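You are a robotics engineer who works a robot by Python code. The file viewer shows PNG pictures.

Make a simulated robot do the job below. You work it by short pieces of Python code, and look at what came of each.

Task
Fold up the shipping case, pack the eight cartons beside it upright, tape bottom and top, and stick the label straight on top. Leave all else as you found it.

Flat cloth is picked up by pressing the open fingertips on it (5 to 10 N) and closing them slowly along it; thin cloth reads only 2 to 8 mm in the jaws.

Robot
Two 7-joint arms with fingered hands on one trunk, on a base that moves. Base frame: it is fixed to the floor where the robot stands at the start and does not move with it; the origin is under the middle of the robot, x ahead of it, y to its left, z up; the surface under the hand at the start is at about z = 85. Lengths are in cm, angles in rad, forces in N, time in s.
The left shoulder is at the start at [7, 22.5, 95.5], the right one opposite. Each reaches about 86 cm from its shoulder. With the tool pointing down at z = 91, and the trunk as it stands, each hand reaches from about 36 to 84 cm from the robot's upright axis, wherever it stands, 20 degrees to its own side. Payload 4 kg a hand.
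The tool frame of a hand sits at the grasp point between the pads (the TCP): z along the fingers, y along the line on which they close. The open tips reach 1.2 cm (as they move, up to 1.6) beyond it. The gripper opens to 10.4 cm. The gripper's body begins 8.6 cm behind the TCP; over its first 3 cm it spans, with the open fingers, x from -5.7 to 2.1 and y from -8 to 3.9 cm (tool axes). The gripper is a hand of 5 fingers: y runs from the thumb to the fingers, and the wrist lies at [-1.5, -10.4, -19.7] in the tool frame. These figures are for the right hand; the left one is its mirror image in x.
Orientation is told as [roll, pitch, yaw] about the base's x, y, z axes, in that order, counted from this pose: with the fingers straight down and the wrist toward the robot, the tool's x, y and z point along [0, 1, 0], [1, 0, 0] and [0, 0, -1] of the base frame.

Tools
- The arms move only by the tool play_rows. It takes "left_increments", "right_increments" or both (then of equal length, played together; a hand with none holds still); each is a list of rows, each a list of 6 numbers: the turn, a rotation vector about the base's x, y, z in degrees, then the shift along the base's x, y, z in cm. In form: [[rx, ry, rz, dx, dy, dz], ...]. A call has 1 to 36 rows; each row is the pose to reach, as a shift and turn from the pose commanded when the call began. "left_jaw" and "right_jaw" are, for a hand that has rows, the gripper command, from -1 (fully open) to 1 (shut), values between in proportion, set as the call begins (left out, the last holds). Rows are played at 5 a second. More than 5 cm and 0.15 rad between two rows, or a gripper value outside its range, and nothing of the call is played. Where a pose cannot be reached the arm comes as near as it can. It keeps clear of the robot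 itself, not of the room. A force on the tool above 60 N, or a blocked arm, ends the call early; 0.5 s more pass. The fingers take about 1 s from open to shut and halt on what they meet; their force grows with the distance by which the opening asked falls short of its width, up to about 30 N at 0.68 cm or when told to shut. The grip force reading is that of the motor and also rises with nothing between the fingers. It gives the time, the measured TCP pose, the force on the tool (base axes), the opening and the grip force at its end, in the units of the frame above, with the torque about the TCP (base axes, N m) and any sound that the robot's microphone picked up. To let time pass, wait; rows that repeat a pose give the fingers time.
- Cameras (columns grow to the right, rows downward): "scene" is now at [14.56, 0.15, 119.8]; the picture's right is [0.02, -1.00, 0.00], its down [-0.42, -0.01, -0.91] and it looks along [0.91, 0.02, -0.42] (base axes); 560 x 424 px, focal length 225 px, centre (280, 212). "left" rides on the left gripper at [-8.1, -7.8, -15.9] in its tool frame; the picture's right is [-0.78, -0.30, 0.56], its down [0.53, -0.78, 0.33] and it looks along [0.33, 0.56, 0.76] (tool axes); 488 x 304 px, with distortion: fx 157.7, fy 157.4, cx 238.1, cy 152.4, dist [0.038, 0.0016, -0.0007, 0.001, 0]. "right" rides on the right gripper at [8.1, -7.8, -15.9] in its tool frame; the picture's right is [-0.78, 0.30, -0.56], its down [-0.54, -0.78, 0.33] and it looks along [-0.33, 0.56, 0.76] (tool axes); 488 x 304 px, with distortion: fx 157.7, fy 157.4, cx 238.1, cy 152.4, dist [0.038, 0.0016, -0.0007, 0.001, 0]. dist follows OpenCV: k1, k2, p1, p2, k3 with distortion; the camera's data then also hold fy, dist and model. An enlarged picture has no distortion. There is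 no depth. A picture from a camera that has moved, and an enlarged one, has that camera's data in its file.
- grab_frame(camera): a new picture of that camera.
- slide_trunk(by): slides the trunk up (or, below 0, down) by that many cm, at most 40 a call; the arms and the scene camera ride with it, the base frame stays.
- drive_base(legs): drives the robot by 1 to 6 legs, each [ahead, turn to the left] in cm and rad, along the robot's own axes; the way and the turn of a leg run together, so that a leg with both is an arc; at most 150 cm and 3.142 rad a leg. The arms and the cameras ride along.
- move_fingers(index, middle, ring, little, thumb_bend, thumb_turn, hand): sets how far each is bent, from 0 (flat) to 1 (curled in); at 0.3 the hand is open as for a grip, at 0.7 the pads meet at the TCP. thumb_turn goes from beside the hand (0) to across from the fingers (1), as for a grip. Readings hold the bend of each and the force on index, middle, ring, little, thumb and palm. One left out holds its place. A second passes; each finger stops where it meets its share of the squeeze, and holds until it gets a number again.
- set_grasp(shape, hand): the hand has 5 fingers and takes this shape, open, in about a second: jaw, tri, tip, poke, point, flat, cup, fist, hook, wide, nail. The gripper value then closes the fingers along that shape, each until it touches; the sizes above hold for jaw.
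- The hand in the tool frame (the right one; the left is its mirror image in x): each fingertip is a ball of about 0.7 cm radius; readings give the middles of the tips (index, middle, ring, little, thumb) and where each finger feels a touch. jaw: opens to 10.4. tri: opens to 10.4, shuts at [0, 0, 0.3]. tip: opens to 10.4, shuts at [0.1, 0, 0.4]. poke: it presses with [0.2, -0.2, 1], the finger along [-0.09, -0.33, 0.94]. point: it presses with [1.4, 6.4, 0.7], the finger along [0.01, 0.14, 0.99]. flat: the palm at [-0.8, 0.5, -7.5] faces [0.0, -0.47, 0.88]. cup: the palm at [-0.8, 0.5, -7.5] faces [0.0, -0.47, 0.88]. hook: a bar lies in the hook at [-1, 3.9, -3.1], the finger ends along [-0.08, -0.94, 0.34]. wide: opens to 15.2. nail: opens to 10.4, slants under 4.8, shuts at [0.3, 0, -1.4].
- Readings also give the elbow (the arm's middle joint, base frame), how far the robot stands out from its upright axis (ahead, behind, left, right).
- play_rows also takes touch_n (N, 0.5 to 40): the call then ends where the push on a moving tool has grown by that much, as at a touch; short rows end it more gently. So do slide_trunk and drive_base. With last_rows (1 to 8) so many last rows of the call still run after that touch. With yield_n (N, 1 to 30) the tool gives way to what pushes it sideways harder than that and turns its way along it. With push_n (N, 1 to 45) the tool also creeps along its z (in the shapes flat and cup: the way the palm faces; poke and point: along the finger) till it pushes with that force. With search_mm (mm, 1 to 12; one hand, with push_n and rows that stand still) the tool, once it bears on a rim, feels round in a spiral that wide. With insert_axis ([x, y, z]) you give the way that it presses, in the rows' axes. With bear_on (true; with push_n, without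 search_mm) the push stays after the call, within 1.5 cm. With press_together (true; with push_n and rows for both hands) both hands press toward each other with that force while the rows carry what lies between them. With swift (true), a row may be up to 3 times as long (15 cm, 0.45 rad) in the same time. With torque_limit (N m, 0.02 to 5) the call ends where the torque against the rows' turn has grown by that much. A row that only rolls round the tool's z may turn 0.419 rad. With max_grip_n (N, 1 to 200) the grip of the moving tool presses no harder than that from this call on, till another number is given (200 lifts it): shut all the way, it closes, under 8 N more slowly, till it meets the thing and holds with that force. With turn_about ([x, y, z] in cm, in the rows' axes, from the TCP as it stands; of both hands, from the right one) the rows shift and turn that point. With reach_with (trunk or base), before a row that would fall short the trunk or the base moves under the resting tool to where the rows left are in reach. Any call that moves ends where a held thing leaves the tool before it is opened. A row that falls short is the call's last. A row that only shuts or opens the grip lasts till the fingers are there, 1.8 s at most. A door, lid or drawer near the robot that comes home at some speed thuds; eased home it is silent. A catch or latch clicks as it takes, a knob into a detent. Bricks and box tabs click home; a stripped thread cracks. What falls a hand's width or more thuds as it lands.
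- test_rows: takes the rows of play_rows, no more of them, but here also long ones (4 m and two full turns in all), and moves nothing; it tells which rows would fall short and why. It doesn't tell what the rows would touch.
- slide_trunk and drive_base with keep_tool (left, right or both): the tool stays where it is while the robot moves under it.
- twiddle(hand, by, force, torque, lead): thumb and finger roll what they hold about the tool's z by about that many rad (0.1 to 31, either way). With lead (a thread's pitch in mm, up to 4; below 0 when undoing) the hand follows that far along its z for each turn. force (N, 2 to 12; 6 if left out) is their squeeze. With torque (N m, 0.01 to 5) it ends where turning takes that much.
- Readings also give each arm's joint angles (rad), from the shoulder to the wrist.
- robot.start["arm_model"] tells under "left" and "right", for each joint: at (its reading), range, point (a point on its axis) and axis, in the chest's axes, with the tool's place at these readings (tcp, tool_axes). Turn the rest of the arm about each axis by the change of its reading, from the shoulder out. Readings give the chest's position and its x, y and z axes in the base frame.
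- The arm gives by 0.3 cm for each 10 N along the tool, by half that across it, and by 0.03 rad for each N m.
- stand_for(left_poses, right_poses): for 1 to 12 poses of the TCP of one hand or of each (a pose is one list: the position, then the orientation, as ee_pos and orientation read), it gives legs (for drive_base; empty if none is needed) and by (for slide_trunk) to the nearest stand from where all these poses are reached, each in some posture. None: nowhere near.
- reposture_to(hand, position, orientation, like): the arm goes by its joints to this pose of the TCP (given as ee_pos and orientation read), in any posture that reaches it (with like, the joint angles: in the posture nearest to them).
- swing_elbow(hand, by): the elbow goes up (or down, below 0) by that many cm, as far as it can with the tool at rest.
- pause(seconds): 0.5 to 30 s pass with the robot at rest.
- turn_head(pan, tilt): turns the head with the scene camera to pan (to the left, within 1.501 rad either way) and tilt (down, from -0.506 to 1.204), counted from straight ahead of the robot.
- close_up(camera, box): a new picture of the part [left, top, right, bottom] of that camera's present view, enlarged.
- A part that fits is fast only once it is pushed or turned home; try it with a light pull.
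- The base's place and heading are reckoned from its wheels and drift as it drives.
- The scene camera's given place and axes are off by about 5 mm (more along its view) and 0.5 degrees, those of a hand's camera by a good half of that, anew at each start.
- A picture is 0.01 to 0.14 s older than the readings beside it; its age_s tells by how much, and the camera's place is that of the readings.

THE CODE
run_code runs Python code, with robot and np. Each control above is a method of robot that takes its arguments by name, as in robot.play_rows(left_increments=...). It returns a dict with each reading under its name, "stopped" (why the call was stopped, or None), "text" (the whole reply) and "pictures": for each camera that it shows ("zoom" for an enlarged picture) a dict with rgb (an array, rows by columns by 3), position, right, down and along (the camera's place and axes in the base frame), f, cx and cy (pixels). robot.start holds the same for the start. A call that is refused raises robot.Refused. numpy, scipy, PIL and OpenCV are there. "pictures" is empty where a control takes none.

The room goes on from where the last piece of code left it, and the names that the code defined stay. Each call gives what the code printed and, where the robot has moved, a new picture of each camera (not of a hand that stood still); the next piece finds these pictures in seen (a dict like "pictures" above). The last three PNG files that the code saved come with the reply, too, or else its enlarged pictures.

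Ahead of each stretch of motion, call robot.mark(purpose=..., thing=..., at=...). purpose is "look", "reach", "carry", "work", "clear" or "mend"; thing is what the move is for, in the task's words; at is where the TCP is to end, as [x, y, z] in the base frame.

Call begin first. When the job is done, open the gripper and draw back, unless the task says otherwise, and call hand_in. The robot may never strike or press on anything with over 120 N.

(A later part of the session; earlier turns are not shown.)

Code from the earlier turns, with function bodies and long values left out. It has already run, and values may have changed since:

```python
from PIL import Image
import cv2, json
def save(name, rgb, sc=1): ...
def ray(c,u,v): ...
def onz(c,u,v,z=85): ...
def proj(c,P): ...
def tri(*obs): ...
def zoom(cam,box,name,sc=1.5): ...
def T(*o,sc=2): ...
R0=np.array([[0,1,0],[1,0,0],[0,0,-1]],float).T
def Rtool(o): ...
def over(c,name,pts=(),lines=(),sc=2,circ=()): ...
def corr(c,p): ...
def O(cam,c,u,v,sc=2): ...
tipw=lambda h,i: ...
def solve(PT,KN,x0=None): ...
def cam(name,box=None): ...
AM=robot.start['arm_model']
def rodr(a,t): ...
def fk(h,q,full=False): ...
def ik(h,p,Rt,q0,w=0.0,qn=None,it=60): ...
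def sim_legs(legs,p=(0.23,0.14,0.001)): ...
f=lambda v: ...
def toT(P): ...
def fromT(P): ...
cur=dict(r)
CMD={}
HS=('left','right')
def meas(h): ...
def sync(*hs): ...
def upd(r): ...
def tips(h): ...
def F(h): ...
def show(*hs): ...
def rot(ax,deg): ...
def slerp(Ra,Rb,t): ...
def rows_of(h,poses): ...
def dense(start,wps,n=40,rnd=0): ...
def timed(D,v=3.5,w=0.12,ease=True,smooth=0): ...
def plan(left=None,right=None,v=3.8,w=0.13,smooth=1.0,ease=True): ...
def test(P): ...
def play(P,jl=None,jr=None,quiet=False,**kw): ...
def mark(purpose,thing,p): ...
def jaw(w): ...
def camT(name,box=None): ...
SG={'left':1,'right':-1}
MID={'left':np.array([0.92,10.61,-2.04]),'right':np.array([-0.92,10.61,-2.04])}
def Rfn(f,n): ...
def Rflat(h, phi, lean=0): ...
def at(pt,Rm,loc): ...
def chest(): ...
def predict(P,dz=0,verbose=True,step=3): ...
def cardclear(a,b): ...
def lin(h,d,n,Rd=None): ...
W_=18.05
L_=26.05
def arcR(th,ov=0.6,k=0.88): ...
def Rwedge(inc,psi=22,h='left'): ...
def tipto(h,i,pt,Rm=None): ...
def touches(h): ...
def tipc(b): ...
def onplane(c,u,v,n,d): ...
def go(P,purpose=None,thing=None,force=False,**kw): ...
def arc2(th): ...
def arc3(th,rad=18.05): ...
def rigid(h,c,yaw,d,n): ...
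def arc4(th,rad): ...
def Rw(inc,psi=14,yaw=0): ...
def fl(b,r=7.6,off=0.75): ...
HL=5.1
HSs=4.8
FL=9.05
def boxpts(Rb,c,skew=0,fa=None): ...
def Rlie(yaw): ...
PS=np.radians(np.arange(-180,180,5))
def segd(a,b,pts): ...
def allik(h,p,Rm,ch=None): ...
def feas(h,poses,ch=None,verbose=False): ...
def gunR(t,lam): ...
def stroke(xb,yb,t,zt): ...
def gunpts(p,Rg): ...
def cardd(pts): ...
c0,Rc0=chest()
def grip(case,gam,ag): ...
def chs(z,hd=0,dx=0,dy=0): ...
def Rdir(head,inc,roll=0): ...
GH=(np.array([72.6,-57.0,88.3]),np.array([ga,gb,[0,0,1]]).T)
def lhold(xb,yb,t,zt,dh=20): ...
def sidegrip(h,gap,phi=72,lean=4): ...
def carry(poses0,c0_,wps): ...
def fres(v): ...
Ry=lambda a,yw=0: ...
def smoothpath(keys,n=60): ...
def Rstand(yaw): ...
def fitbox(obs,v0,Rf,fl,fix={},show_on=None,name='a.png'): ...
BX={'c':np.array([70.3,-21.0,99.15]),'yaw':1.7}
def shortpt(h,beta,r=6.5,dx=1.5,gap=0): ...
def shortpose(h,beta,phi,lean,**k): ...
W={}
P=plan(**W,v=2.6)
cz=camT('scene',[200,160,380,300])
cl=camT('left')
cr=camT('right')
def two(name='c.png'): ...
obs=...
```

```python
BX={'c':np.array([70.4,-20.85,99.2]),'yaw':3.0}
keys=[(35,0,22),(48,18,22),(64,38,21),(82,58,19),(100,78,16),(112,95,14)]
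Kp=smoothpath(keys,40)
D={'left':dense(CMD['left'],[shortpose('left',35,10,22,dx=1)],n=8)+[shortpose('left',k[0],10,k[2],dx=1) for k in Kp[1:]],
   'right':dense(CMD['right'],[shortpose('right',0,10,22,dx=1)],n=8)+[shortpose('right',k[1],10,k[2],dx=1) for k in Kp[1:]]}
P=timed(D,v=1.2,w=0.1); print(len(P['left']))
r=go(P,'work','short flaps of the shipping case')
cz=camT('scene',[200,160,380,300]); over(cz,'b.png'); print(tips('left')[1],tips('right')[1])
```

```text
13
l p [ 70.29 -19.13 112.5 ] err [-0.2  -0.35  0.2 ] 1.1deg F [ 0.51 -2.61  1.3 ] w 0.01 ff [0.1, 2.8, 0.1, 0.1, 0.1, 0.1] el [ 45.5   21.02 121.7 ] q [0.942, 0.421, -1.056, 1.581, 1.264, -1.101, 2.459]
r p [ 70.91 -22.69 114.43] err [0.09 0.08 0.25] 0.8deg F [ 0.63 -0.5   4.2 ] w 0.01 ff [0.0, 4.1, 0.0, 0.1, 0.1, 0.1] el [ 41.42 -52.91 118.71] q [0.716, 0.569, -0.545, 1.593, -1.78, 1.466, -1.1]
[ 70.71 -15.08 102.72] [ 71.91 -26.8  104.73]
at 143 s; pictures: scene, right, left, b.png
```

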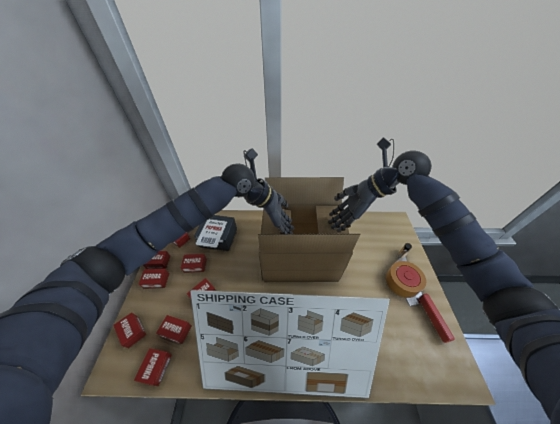

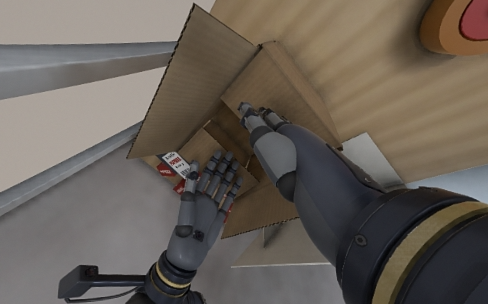

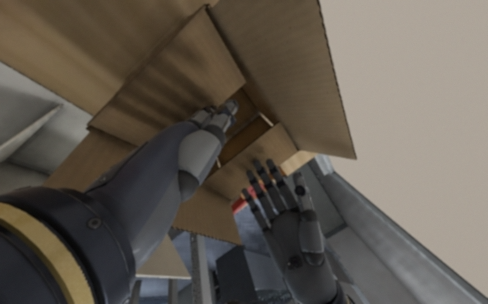

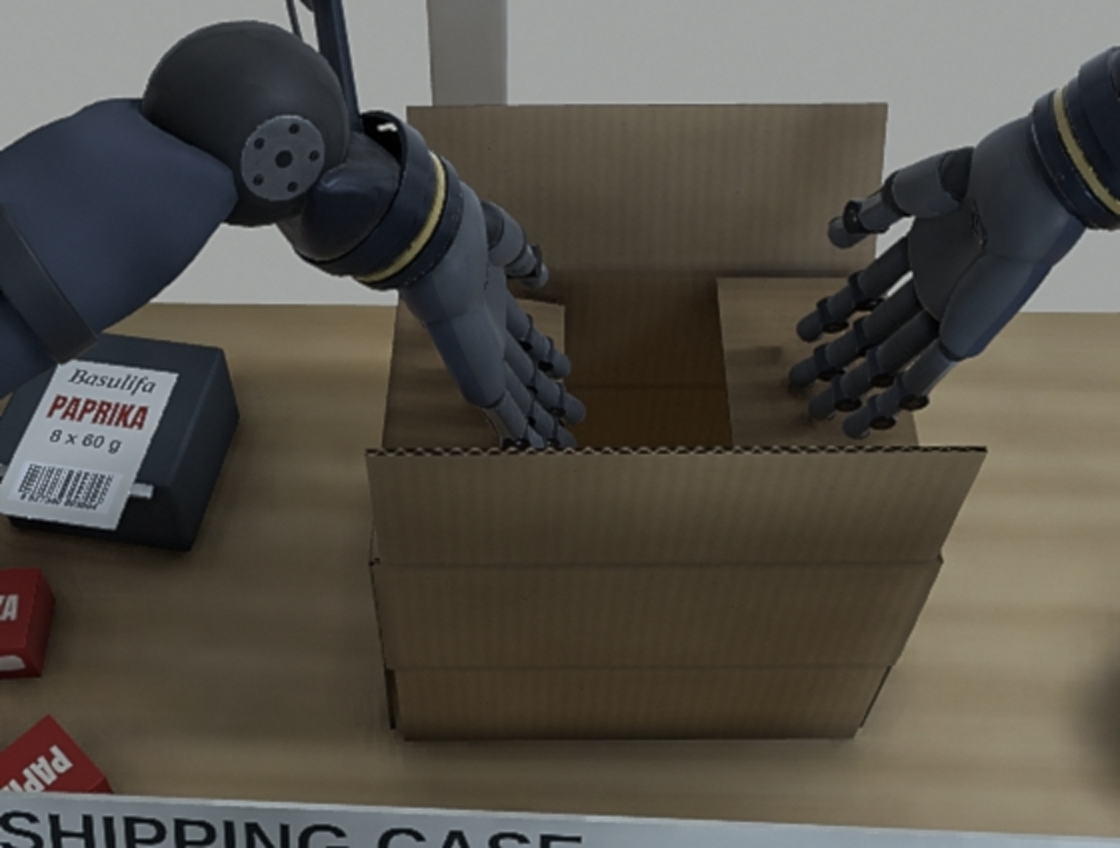

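```python
cl=camT('left'); cr=camT('right')
obs=[(('y+',1,1,'t'),cz,366,451),(('y+',1,-1,'t'),cz,987,448),(('y+',1,1,'w'),cz,373,564),(('y+',1,-1,'w'),cz,941,562),(('y+',-1,1,'t'),cz,405,740),(('y+',-1,-1,'t'),cz,855,737),
(('y-',1,1,'ti'),cz,407,106),(('y-',1,-1,'ti'),cz,887,103),(('x+',1,-1,'t'),cz,564,304),(('x-',1,-1,'t'),cz,717,279),
(('y-',1,-1,'t'),cr,388,6),(('y-',1,1,'t'),cr,254,316),(('x-',1,-1,'t'),cr,442,196),(('x-',-1,-1,'t'),cr,552,82),(('y-',1,-1,'t'),cl,711,318),(('x+',1,-1,'t'),cl,492,167)]
v,Pn=fitbox(obs,[70.3,-19,99.15,1.7,2.4,0,0,0,-33,105,95],Rstand,[('y+',1),('y-',1),('x+',1),('x-',1)],show_on=cz)
print(tips('left'),touches('left'),touches('right')); print(Pn[('x+',1,1,'t')],Pn[('x+',1,-1,'t')],Pn[('x+',1,1,'r')],Pn[('x+',1,-1,'r')]); two()
```

```text
fit [ 70.28 -19.    99.38   2.03   2.4    0.27  -0.59   0.22 -33.02 103.97  95.8 ] res 3.5
[[ 72.69 -14.38 104.14]
 [ 70.71 -15.08 102.72]
 [ 68.37 -14.65 103.01]
 [ 65.72 -14.21 105.16]
 [ 74.82 -13.   108.84]] [None, array([ 70.5 , -14.77, 102.26]), None, None, None] [None, array([ 71.62, -26.84, 103.81]), None, None, None]
[ 61.01 -14.8  102.21] [ 78.46 -14.91 102.39] [ 61.05  -6.02 104.43] [ 78.49  -6.14 104.61]
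at 143 s; pictures: a.png, c.png
```

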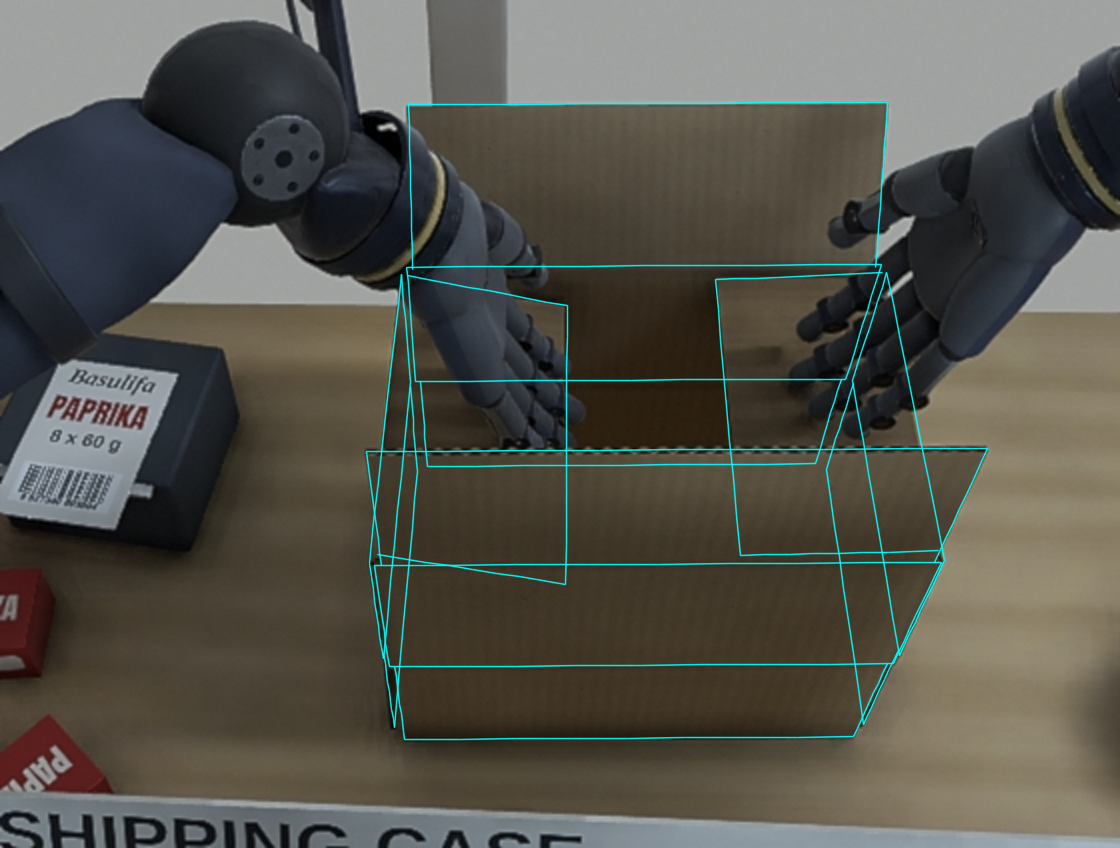

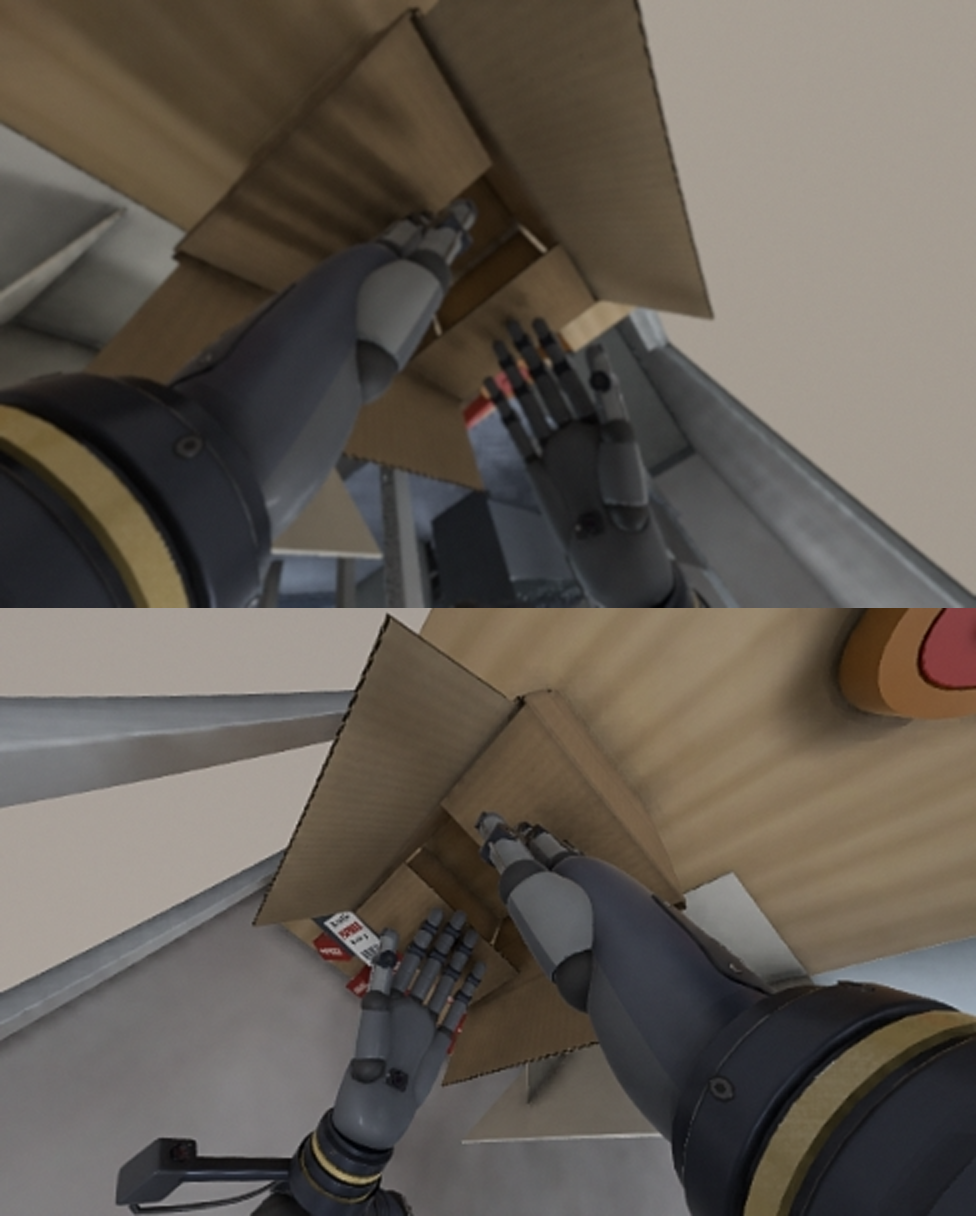

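```python
BX={'c':np.array([70.25,-19.0,99.3]),'yaw':0.8}
KL=smoothpath([(104,9.2,14),(84,8.5,14),(82,7.0,14),(100,6.8,13),(118,6.8,10),(137,6.8,7)],48)
KR=smoothpath([(97,5.4,14),(97,5.4,14),(97,5.4,14),(104,5.4,13),(120,5.4,10),(137,5.4,7)],48)
D={}
for h,Kk,dx in (('left',KL,0.6),('right',KR,1.5)):
    ps=[shortpose(h,k[0],10,k[2],r=k[1],dx=dx) for k in Kk]; off=CMD[h][0]-ps[0][0]; print(h,off)
    n=len(ps); D[h]=[(p+off*max(0,1-i/20),slerp(CMD[h][1],Rm,min(1,i/15))) for i,(p,Rm) in enumerate(ps)]
P=timed(D,v=1.2,w=0.1); print(len(P['left']))
r=go(P,'work','short flaps of the shipping case')
cz=camT('scene',[200,160,380,300]); over(cz,'b.png'); print(tips('left')[1],tips('right')[1],touches('left'),touches('right'))
```

```text
left [ 0.43  0.93 -0.35]
right [-0.29 -0.76 -0.  ]
11
l p [ 70.17 -17.27 109.14] err [ 0.04 -0.2   0.15] 1.1deg F [-1.34 -0.81  2.  ] w 0.01 ff [0.1, 2.2, 0.1, 0.0, 0.0, 0.0] el [ 45.65  21.28 122.24] q [0.96, 0.433, -1.112, 1.557, 1.227, -1.15, 2.44]
r p [ 71.02 -21.49 110.41] err [-0.21  0.43  0.44] 1.0deg F [-0.53  2.51  3.1 ] w 0.01 ff [0.0, 4.2, 0.1, 0.0, 0.1, 0.0] el [ 41.65 -52.25 118.02] q [0.707, 0.546, -0.632, 1.6, -1.923, 1.426, -1.009]
[ 70.63 -11.6   99.77] [ 71.65 -27.56 101.03] [None, array([ 70.39, -11.36,  98.86]), None, None, None] [None, array([ 71.42, -28.06, 100.69]), None, None, None]
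at 146 s; pictures: scene, right, left, b.png
```

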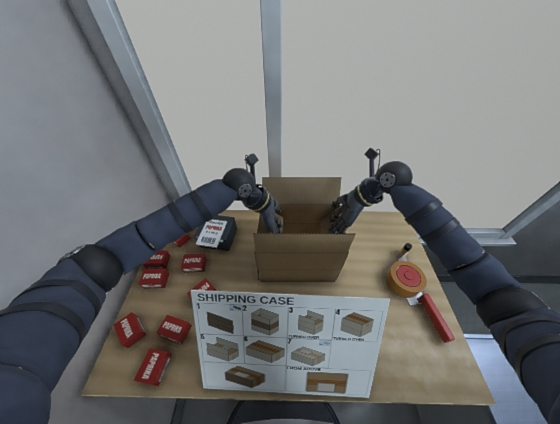

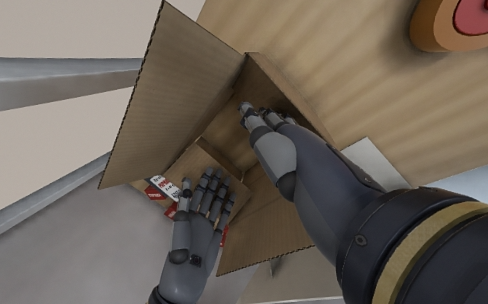

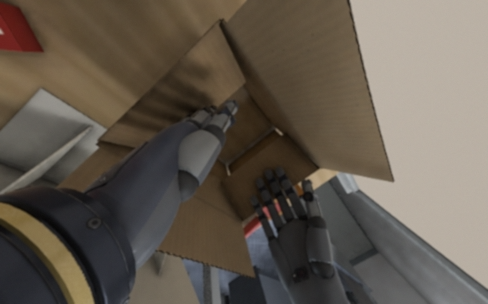

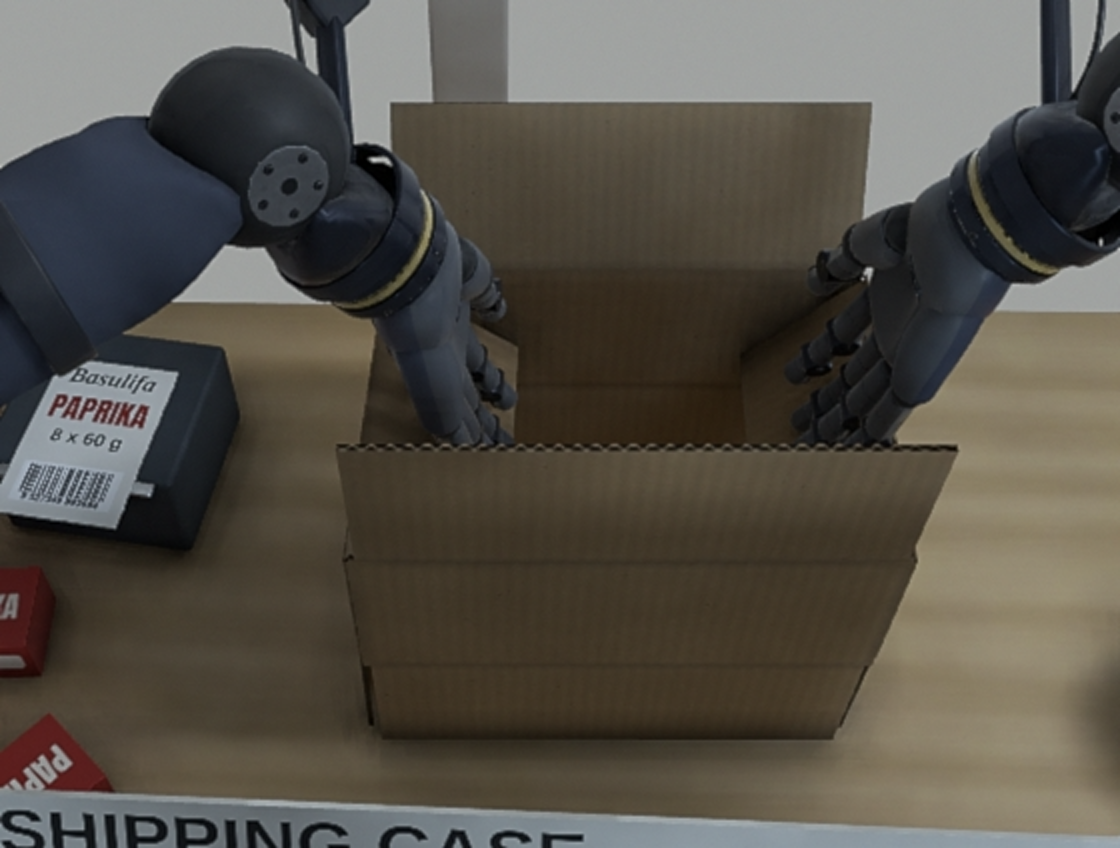

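```python
BX={'c':np.array([70.25,-17.9,99.3]),'yaw':0.8}
KL=smoothpath([(128,8.0,7),(108,7.6,10),(88,7.2,13),(66,7.0,16)],30)
KR=smoothpath([(137,4.6,7),(112,4.8,10),(88,5.2,13),(62,5.8,16)],30)
D={}
for h,Kk,dx in (('left',KL,0.6),('right',KR,1.5)):
    ps=[shortpose(h,k[0],10,k[2],r=k[1],dx=dx) for k in Kk]; off=CMD[h][0]-ps[0][0]; print(h,off)
    D[h]=[(p+off*max(0,1-i/20),slerp(CMD[h][1],Rm,min(1,i/15))) for i,(p,Rm) in enumerate(ps)]
    e=at([70.0,-17.9+SG[h]*9.5,116.0],Rflat(h,18,22),MID[h])
    D[h]+=dense(D[h][-1],[e],n=20)[1:]
P=timed(D,v=2.2,w=0.1,smooth=0.7); print(len(P['left']))
r=go(P,'clear','short flaps of the shipping case')
cz=camT('scene',[200,160,380,300]); over(cz,'b.png'); cl=camT('left'); cr=camT('right'); two()
```

```text
left [-0.02  0.45 -0.15]
right [-0.01 -0.55 -0.59]
10
l p [ 67.89 -11.75 126.23] err [ 0.21 -0.2   0.12] 0.7deg F [0.68 0.5  0.7 ] w 0.01 ff [0.0, 0.0, 0.0, 0.1, 0.0, 0.0] el [ 43.33  28.34 125.56] q [1.005, 0.667, -0.852, 1.833, 1.524, -1.171, 2.346]
r p [ 67.9  -24.11 126.09] err [0.09 0.16 0.02] 0.8deg F [ 0.13  0.18 -0.4 ] w 0.01 ff [0.0, 0.0, 0.0, 0.0, 0.0, 0.0] el [ 40.39 -55.65 120.25] q [0.71, 0.67, -0.374, 1.847, -1.639, 1.464, -0.969]
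at 148 s; pictures: scene, right, left, b.png, c.png
```

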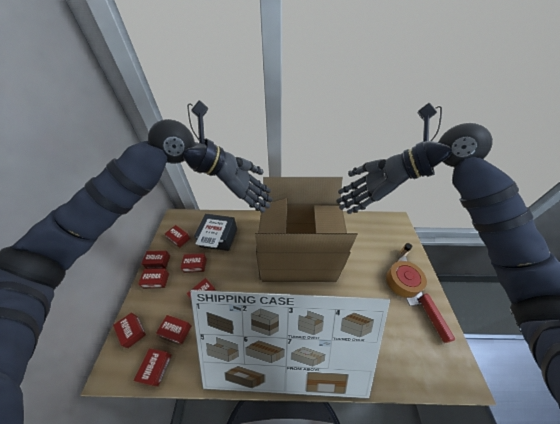

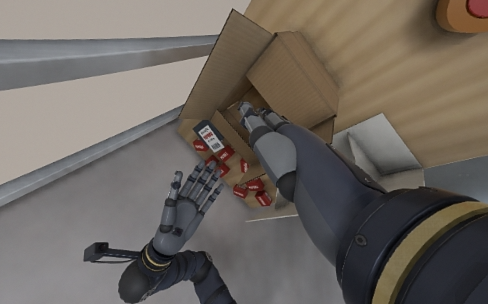

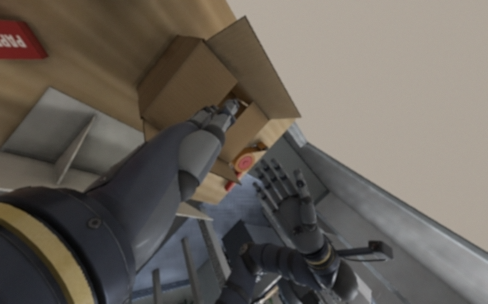

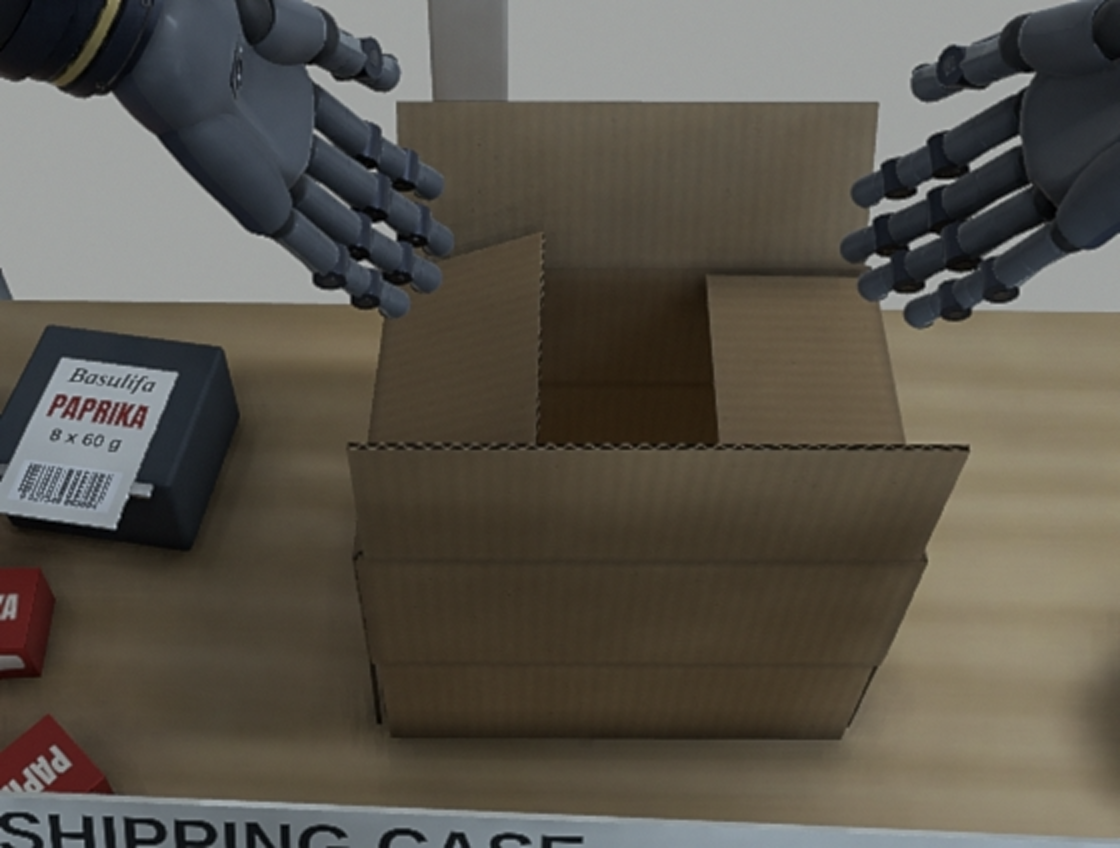

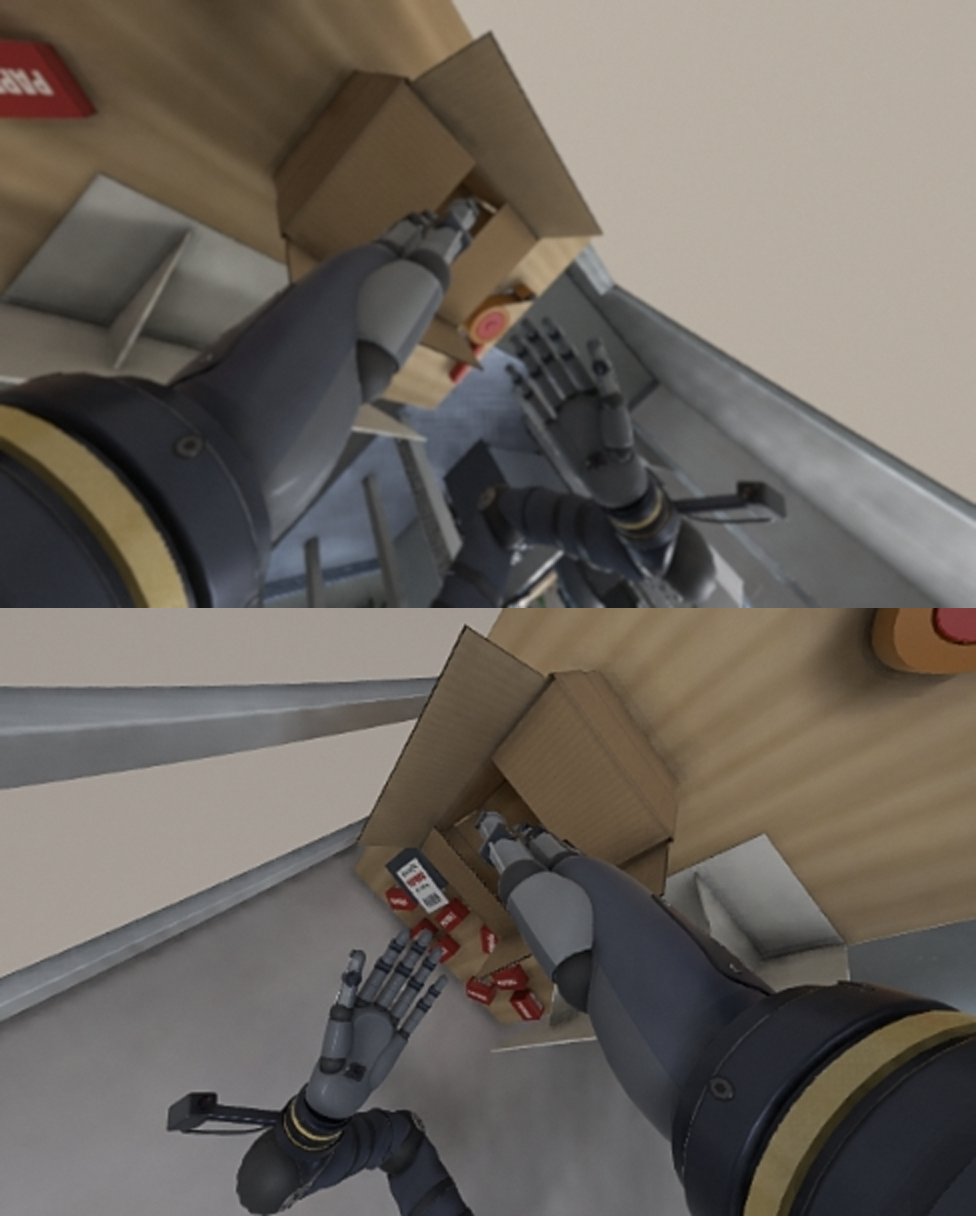

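```python
obs=[(('y+',1,1,'t'),cz,347,446),(('y+',1,-1,'t'),cz,969,449),(('y+',1,1,'w'),cz,356,560),(('y+',1,-1,'w'),cz,926,562),(('y+',-1,1,'t'),cz,391,737),(('y+',-1,-1,'t'),cz,842,738),
(('y-',1,1,'ti'),cz,397,102),(('y-',1,-1,'ti'),cz,878,102),(('x+',1,-1,'t'),cz,541,233),(('x-',1,-1,'t'),cz,707,275),
(('y-',1,-1,'t'),cr,466,18),(('y-',1,1,'t'),cr,358,236),(('x-',1,-1,'t'),cr,493,153),(('x-',-1,-1,'t'),cr,598,64),(('y-',1,-1,'t'),cl,600,234),(('y-',1,1,'t'),cl,492,33),(('x+',1,-1,'t'),cl,476,163)]
v,Pn=fitbox(obs,[70.3,-18,99.15,1.7,2.4,0,0,0,-33,65,95],Rstand,[('y+',1),('y-',1),('x+',1),('x-',1)],show_on=cz)
cc=camT('scene',[185,288,395,402]); over(cc,'b.png',sc=2)
cg=camT('scene',[365,235,475,350]); over(cg,'c.png')
```

```text
fit [ 70.31 -18.25  99.31   1.36   2.12   0.11  -0.3    0.03 -31.23  66.55  93.52] res 2.4
at 148 s; pictures: a.png, b.png, c.png
```

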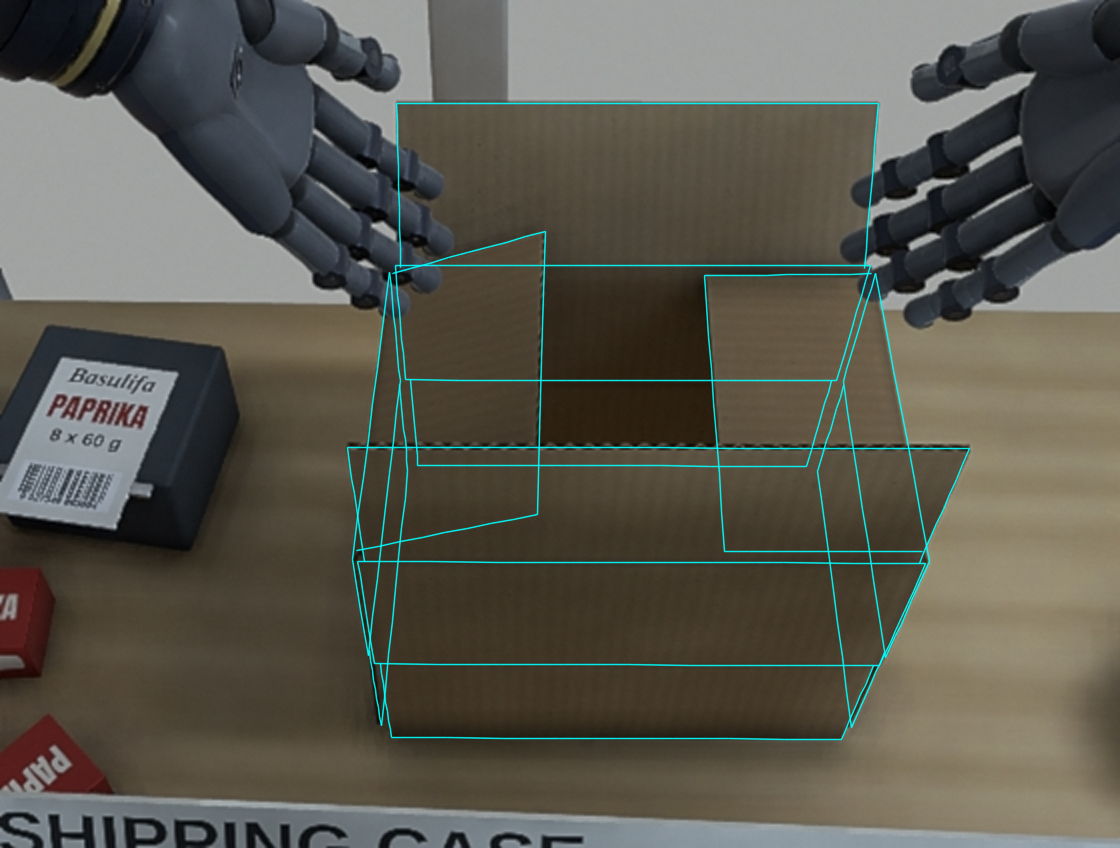

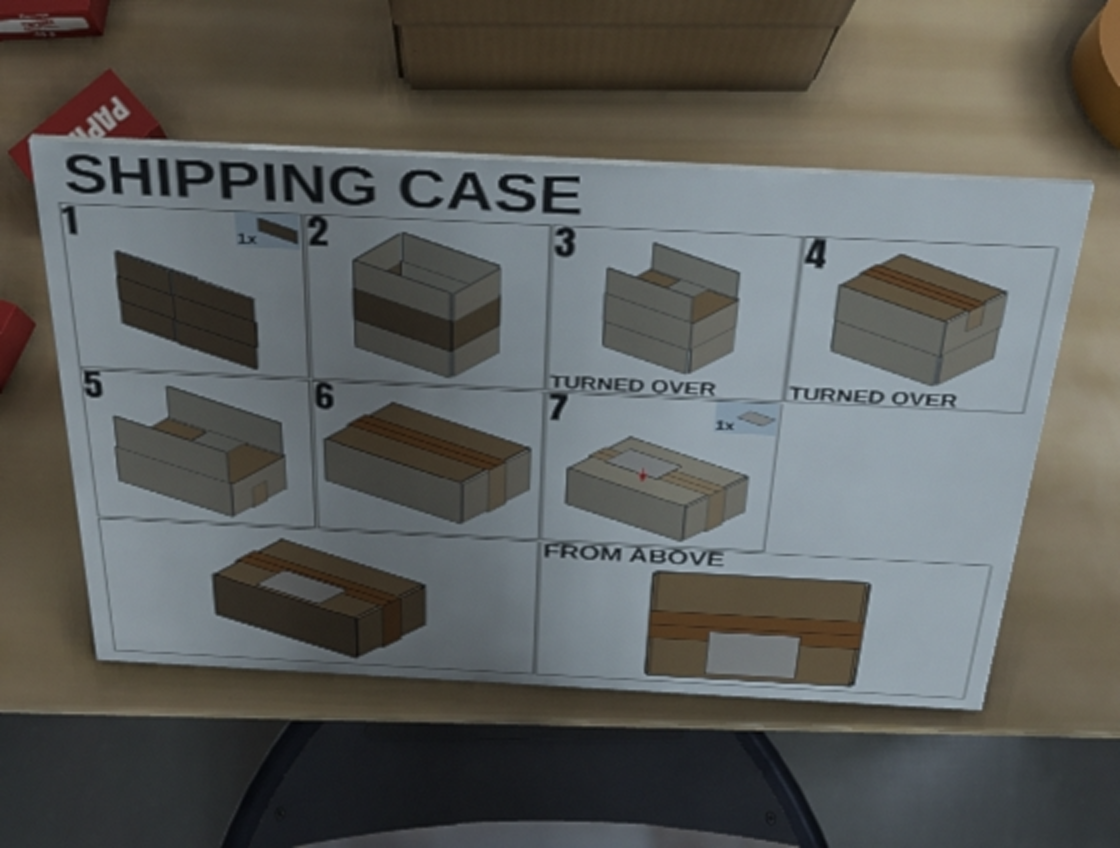

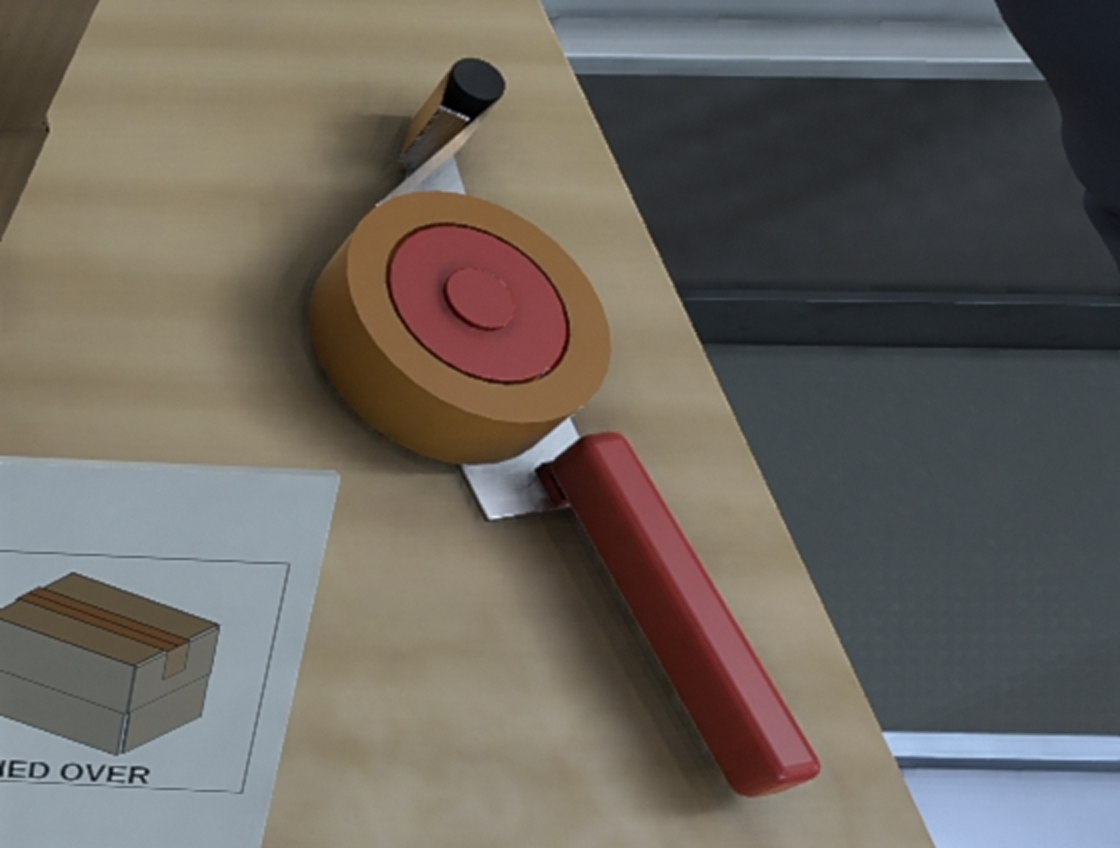

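```python
print(chest(),c0,Rc0,GH)
import time
def toolposes(st,gam,ag,case=2):
    pg,Rg=grip(case,gam,ag)
    return [(p+Rm@pg,Rm@Rg) for p,Rm in st]
def dn(ps,n=3): return dense(ps[0],ps[1:],n=n)
t0=time.time()
for (xb,yb,t) in ((69.5,-33.5,196),(68,-38,186)):
  for zt,zc in ((104.4,135),(95.6,129)):
    for hd in (0,10,20):
        row=[]
        for gam in (0,15,30):
            ps=dn(toolposes(stroke(xb,yb,t,zt),gam,21.5),2)
            row.append(feas('right',ps,chs(zc,hd))[:2])
        print(xb,yb,t,zt,hd,row,'L',[feas('left',dn(lhold(xb,yb,t,zt,dh),2),chs(zc,hd))[:2] for dh in (0,15)])
print(time.time()-t0)
```

```text
(array([ 13.84, -13.93, 138.75]), array([[ 1.  , -0.02,  0.  ],
       [ 0.02,  1.  ,  0.  ],
       [-0.  , -0.  ,  1.  ]])) [ 13.67 -13.87 138.86] [[ 1.   -0.02 -0.  ]
 [ 0.02  1.    0.  ]
 [ 0.   -0.    1.  ]] (array([ 72.6, -57. ,  88.3]), array([[-0.99, -0.15,  0.  ],
       [-0.15,  0.99,  0.  ],
       [ 0.  ,  0.  ,  1.  ]]))
69.5 -33.5 196 104.4 0 [(-99, np.float64(66.81484826320815)), (-99, np.float64(66.5504178706127)), (-99, np.float64(66.08708016023529))] L [(8.0, 47.9), (4.2, 44.3)]
69.5 -33.5 196 104.4 10 [(2.9, 63.6), (4.8, 63.2), (6.8, 62.7)] L [(8.0, 51.5), (4.2, 47.8)]
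69.5 -33.5 196 104.4 20 [(1.6, 60.9), (3.7, 60.5), (5.5, 59.8)] L [(4.7, 55.1), (4.2, 51.1)]
69.5 -33.5 196 95.6 0 [(-99, np.float64(67.48202384408249)), (-99, np.float64(67.00840774487502)), (-99, np.float64(66.34467518428897))] L [(5.3, 49.0), (1.8, 45.5)]
69.5 -33.5 196 95.6 10 [(-99, np.float64(64.2728276803395)), (-99, np.float64(63.715908739569)), (6.1, 62.9)] L [(4.3, 52.6), (1.1, 48.9)]
69.5 -33.5 196 95.6 20 [(1.6, 61.7), (3.4, 61.0), (5.3, 60.1)] L [(1.9, 56.1), (0.3, 52.1)]
68 -38 186 104.4 0 [(-99, np.float64(64.35661092048656)), (-99, np.float64(64.08869518025591)), (-99, np.float64(63.69921256514854))] L [(8.0, 51.2), (6.7, 46.9)]
68 -38 186 104.4 10 [(3.7, 61.4), (5.7, 61.1), (6.7, 60.6)] L [(6.7, 54.9), (6.5, 50.5)]
68 -38 186 104.4 20 [(2.2, 59.2), (3.9, 58.8), (4.7, 58.2)] L [(2.0, 58.4), (3.4, 53.8)]
68 -38 186 95.6 0 [(-99, np.float64(65.04898671033328)), (-99, np.float64(64.56413166191436)), (-99, np.float64(63.96640572125391))] L [(6.7, 52.3), (4.2, 48.1)]
68 -38 186 95.6 10 [(3.7, 62.2), (5.3, 61.6), (6.4, 60.9)] L [(4.2, 55.9), (2.9, 51.5)]
68 -38 186 95.6 20 [(2.2, 60.0), (4.0, 59.3), (5.0, 58.5)] L [(0.4, 59.4), (0.7, 54.8)]
4.786839962005615
at 148 s; pictures: none, as the robot has not moved
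```

```python
BX={'c':np.array([70.31,-18.25,99.25]),'yaw':1.36}
BT={'c':np.array([68.0,-35.5,99.25]),'yaw':100.0}
def bp(B,v): return B['c']+rot('z',B['yaw'])@np.array([-v[1],v[0],v[2]])   # v: (s toward x+, toward y+, up)
def pinchpose(B,s_=3,dz=0,pitch=0):
    return (bp(B,[s_,W_/2+0.15,HL+FL-2.0+dz]),rot('z',B['yaw'])@rot('y',-pitch)@R0)
def simq(h,poses,step=4,q0=None,ch=None):
    c,Rc=ch or chest(); q=np.array(cur[h+'_joint angles'] if q0 is None else q0)
    for i,(p,Rm) in enumerate(poses):
        q,e,er,J=ik(h,Rc.T@(p-c),Rc.T@Rm,q); J=J@Rc.T+c
        cl_=min(cardclear(J[1],J[3])-6.5,cardclear(J[3],J[5])-5.5)
        if i%step==step-1 or i==len(poses)-1: print(h[0],i,'e%.1f'%e,'el',J[3],'wr',J[5],'card %.1f'%cl_,q)
    return q
sync()
pre=pinchpose(BX,dz=6); pin=pinchpose(BX)
A_=dense(CMD['right'],[pre,pin],n=12)
def yawpath(B0,B1,n=24):
    out=[]
    for i in range(1,n+1):
        u=i/n; out.append({'c':B0['c']+(B1['c']-B0['c'])*u,'yaw':B0['yaw']+(B1['yaw']-B0['yaw'])*u})
    return out
Y_=[pinchpose(B) for B in yawpath(BX,BT)]
q=simq('right',A_+Y_)
print(feas('right',Y_[::2],verbose=True)[:2])
```

```text
r 3 e0.0 el [ 43.18 -54.93 122.51] wr [ 62.36 -37.44 139.59] card 16.2 [ 0.86  0.65 -0.56  1.87 -1.79  1.58 -1.21]
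r 7 e0.0 el [ 46.77 -52.38 125.28] wr [ 58.95 -28.35 140.76] card 15.5 [ 1.03  0.57 -0.83  1.98 -2.06  1.71 -1.46]
r 11 e0.0 el [ 49.97 -48.26 127.66] wr [ 52.55 -19.2  138.34] card 14.5 [ 1.17  0.44 -1.16  2.09 -2.38  1.81 -1.68]
r 15 e0.0 el [ 50.33 -47.19 127.49] wr [ 50.65 -17.21 135.62] card 13.4 [ 1.18  0.41 -1.28  2.11 -2.49  1.81 -1.72]
r 19 e0.0 el [ 49.85 -47.45 126.55] wr [ 50.65 -17.21 133.62] card 12.2 [ 1.15  0.42 -1.32  2.1  -2.54  1.78 -1.71]
r 23 e0.0 el [ 49.36 -47.67 125.65] wr [ 50.65 -17.21 131.62] card 11.0 [ 1.12  0.43 -1.35  2.08 -2.58  1.74 -1.71]
r 27 e0.0 el [ 46.41 -54.07 126.8 ] wr [ 50.6  -23.59 131.12] card 12.3 [ 1.11  0.64 -1.34  2.19 -2.52  1.52 -1.92]
r 31 e0.0 el [ 41.24 -60.97 129.6 ] wr [ 51.91 -31.83 131.12] card 14.1 [ 1.11  0.92 -1.32  2.23 -2.33  1.18 -2.31]
r 35 e0.0 el [ 36.81 -64.76 132.42] wr [ 54.66 -39.37 131.12] card 16.1 [ 1.14  1.11 -1.33  2.13 -1.96  0.91 -2.88]
r 39 e1.7 el [ 38.16 -63.79 145.86] wr [ 54.84 -42.43 130.67] card 16.6 [ 2.07  1.04 -2.46  2.11 -1.83  0.43 -2.98]
r 43 e4.3 el [ 37.7  -64.32 144.81] wr [ 54.27 -43.18 129.19] card 15.5 [ 2.02  1.07 -2.46  2.11 -2.08  0.43 -2.98]
r 47 e6.9 el [ 37.16 -64.99 142.78] wr [ 54.37 -45.6  125.65] card 13.9 [ 1.92  1.11 -2.46  2.04 -2.4   0.29 -2.98]
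r 48 e7.1 el [ 36.22 -65.62 141.63] wr [ 54.56 -48.14 123.65] card 14.3 [ 1.87  1.15 -2.46  1.98 -2.56  0.13 -2.98]
  br 0 sw -10 [ 1.27  0.52 -1.52  2.12  0.65 -1.58  1.49] [ 49.83 -50.38 129.97]
  br 0 sw -20 [ 0.98  0.76 -1.19  2.22  0.67 -1.41  0.97] [ 43.01 -57.19 125.24]
  br 0 sw -35 [ 0.56  0.79 -0.62  2.19  0.88 -1.38  0.29] [ 35.82 -58.57 119.14]
  br 0 sw -35 [ 0.48  0.86 -0.43  2.05  1.2  -1.35 -0.23] [ 33.6  -60.44 119.84]
  br 0 sw -35 [ 0.54  0.88 -0.39  1.83  1.46 -1.44 -0.7 ] [ 34.3  -61.   121.07]
  br 0 sw -35 [ 0.69  0.86 -0.46  1.56  1.61 -1.61 -1.11] [ 37.05 -60.56 122.81]
(7.8, 51.3)
at 148 s; pictures: none, as the robot has not moved
```

```python
def feasb(h,poses,ch=None,br=0,verbose=True,nn=6):
    sols=[allik(h,p,Rm,ch) for p,Rm in poses]; dm=max(s_[1] for s_ in sols)
    if any(s_[0] is None for s_ in sols): return -99,round(float(dm),1)
    V=None;back=[]
    for i,(o,_) in enumerate(sols):
        Q,mg,cl_,El=o[br]; sc=np.minimum(np.minimum(mg*20,cl_),8)
        if V is None: V=sc; back.append(None)
        else:
            ok=np.abs(Q[:,None]-Qp[None]).max(2)<0.6
            M=np.where(ok,V[None],-99)-1e-3*np.abs(Q[:,None]-Qp[None]).sum(2); back.append(M.argmax(1)); V=np.minimum(M.max(1),sc)
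        Qp=Q
    j=int(V.argmax()); path=[j]
    for b in back[:0:-1]: path.append(int(b[path[-1]]))
    path=path[::-1]
    if verbose:
        for i in sorted(set(np.linspace(0,len(path)-1,nn).round().astype(int))): k=path[i]; print('  br',br,'sw %.0f'%np.degrees(PS[k]),sols[i][0][br][0][k],sols[i][0][br][3][k])
    return round(float(V[j]),1),round(float(dm),1)
st=stroke(68,-35.5,190,104.4)
for gam in (8,):
    ps=dn(toolposes([GH]+st[:1],gam,21.5),10); ps2=dn(toolposes(st,gam,21.5),2)
    for br in (0,1):
        print('pick',feasb('right',ps,chs(137,12),br)); print('stroke',feasb('right',ps2,chs(137,12),br))
for br in (0,1): print('yaw',feasb('right',Y_[::2],None,br))
```

```text
br 0 sw -15 [-0.51  0.85  0.41  1.4   1.63 -1.44 -2.1 ] [ 22.64 -60.8  117.58]
  br 0 sw -25 [-0.12  0.92  0.2   1.25  1.76 -1.6  -1.59] [ 31.21 -60.16 117.33]
  br 0 sw -25 [ 0.3   0.98 -0.18  1.02  2.01 -1.6  -1.18] [ 38.94 -59.02 119.75]
  br 0 sw -35 [ 0.61  0.88 -0.3   0.82  2.06 -1.58 -0.74] [ 44.79 -55.42 120.5 ]
  br 0 sw -45 [ 0.79  0.77 -0.3   0.72  2.04 -1.46 -0.29] [ 48.71 -51.94 121.45]
  br 0 sw -50 [ 0.91  0.68 -0.34  0.73  1.99 -1.22  0.21] [ 51.33 -49.13 122.67]
pick (8.0, 61.3)
  br 0 sw -70 [ 0.89  0.57  0.01  0.73  1.66 -1.34  0.24] [ 51.87 -46.27 121.05]
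  br 0 sw -70 [ 0.53  0.6   0.27  1.37  1.75 -1.31  0.36] [ 44.67 -49.38 114.71]
  br 0 sw -70 [ 0.01  0.45  0.7   1.9   1.97 -1.35  0.2 ] [ 30.82 -48.83 107.83]
  br 0 sw -55 [-0.49  0.1   1.07  2.07  2.51 -1.68 -0.41] [ 12.56 -42.42 107.74]
  br 0 sw -35 [-0.69  0.16  0.87  1.87  2.63 -1.79 -0.92] [  7.96 -45.08 111.22]
  br 0 sw -30 [-0.77  0.34  0.83  2.03  2.57 -1.4  -0.59] [  8.62 -50.99 114.1 ]
stroke (4.3, 61.2)
  br 1 sw -15 [-0.51  0.85  0.41  1.4  -1.51  1.44  1.04] [ 22.64 -60.8  117.58]
  br 1 sw -20 [-0.13  0.97  0.14  1.25 -1.31  1.55  1.53] [ 31.31 -61.02 118.54]
  br 1 sw -20 [ 0.32  1.02 -0.27  1.02 -1.06  1.56  1.95] [ 39.04 -59.66 120.78]
  br 1 sw -15 [ 0.72  1.   -0.71  0.82 -0.76  1.47  2.31] [ 45.02 -57.4  123.73]
  br 1 sw 15 [ 1.23  0.97 -1.63  0.72 -0.05  1.26  2.54] [ 50.11 -55.25 130.17]
  br 1 sw 40 [ 1.58  0.81 -2.3   0.73  0.59  1.07  2.79] [ 53.87 -51.22 135.84]
pick (4.2, 61.3)
  br 1 sw 145 [1.55 0.25 2.22 0.73 2.36 1.66 2.73] [ 58.46 -36.71 135.2 ]
  br 1 sw 125 [1.94 0.23 2.41 1.37 2.07 1.86 2.2 ] [ 57.   -36.08 147.03]
  br 1 sw 105 [2.22 0.53 2.49 1.9  1.57 1.95 1.41] [ 52.11 -46.3  152.55]
  br 1 sw 100 [2.4  1.12 2.22 2.07 0.77 1.94 0.56] [ 41.78 -61.67 145.73]
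  br 1 sw 90 [2.37 1.45 2.35 1.87 0.57 1.86 0.5 ] [ 35.59 -65.7  137.77]
  br 1 sw 95 [2.37 1.16 2.32 2.03 0.9  1.78 0.82] [ 41.48 -62.18 144.57]
stroke (1.1, 61.2)
  br 0 sw -10 [ 1.27  0.52 -1.52  2.12  0.65 -1.58  1.49] [ 49.83 -50.38 129.97]
  br 0 sw -20 [ 0.98  0.76 -1.19  2.22  0.67 -1.41  0.97] [ 43.01 -57.19 125.24]
  br 0 sw -35 [ 0.56  0.79 -0.62  2.19  0.88 -1.38  0.29] [ 35.82 -58.57 119.14]
  br 0 sw -35 [ 0.49  0.87 -0.39  1.95  1.35 -1.38 -0.47] [ 33.63 -60.85 120.39]
  br 0 sw -35 [ 0.6   0.88 -0.41  1.7   1.55 -1.52 -0.91] [ 35.48 -60.91 121.88]
  br 0 sw -25 [ 0.88  0.93 -0.74  1.41  1.77 -1.59 -1.32] [ 38.72 -61.65 126.72]
yaw (7.8, 51.3)
  br 1 sw -115 [ 0.15 -0.5  -0.3   2.12  2.61  1.7   3.05] [ 27.1  -19.76 110.74]
  br 1 sw -115 [ 0.21 -0.44 -0.05  2.22  2.92  1.82  2.66] [ 29.02 -21.88 110.04]
  br 1 sw -130 [ 0.42 -0.59  0.4   2.19  2.98  2.    2.05] [ 33.84 -18.39 113.99]
  br 1 sw -155 [ 1.   -0.6   1.12  1.95  2.58  2.18  1.13] [ 45.12 -18.74 124.13]
  br 1 sw -165 [ 1.23 -0.45  1.36  1.7   2.28  2.18  0.72] [ 49.87 -23.05 128.91]
  br 1 sw -170 [ 1.33 -0.3   1.46  1.41  2.08  2.17  0.47] [ 52.38 -27.97 131.45]
yaw (-4.0, 51.3)
at 148 s; pictures: none, as the robot has not moved
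```

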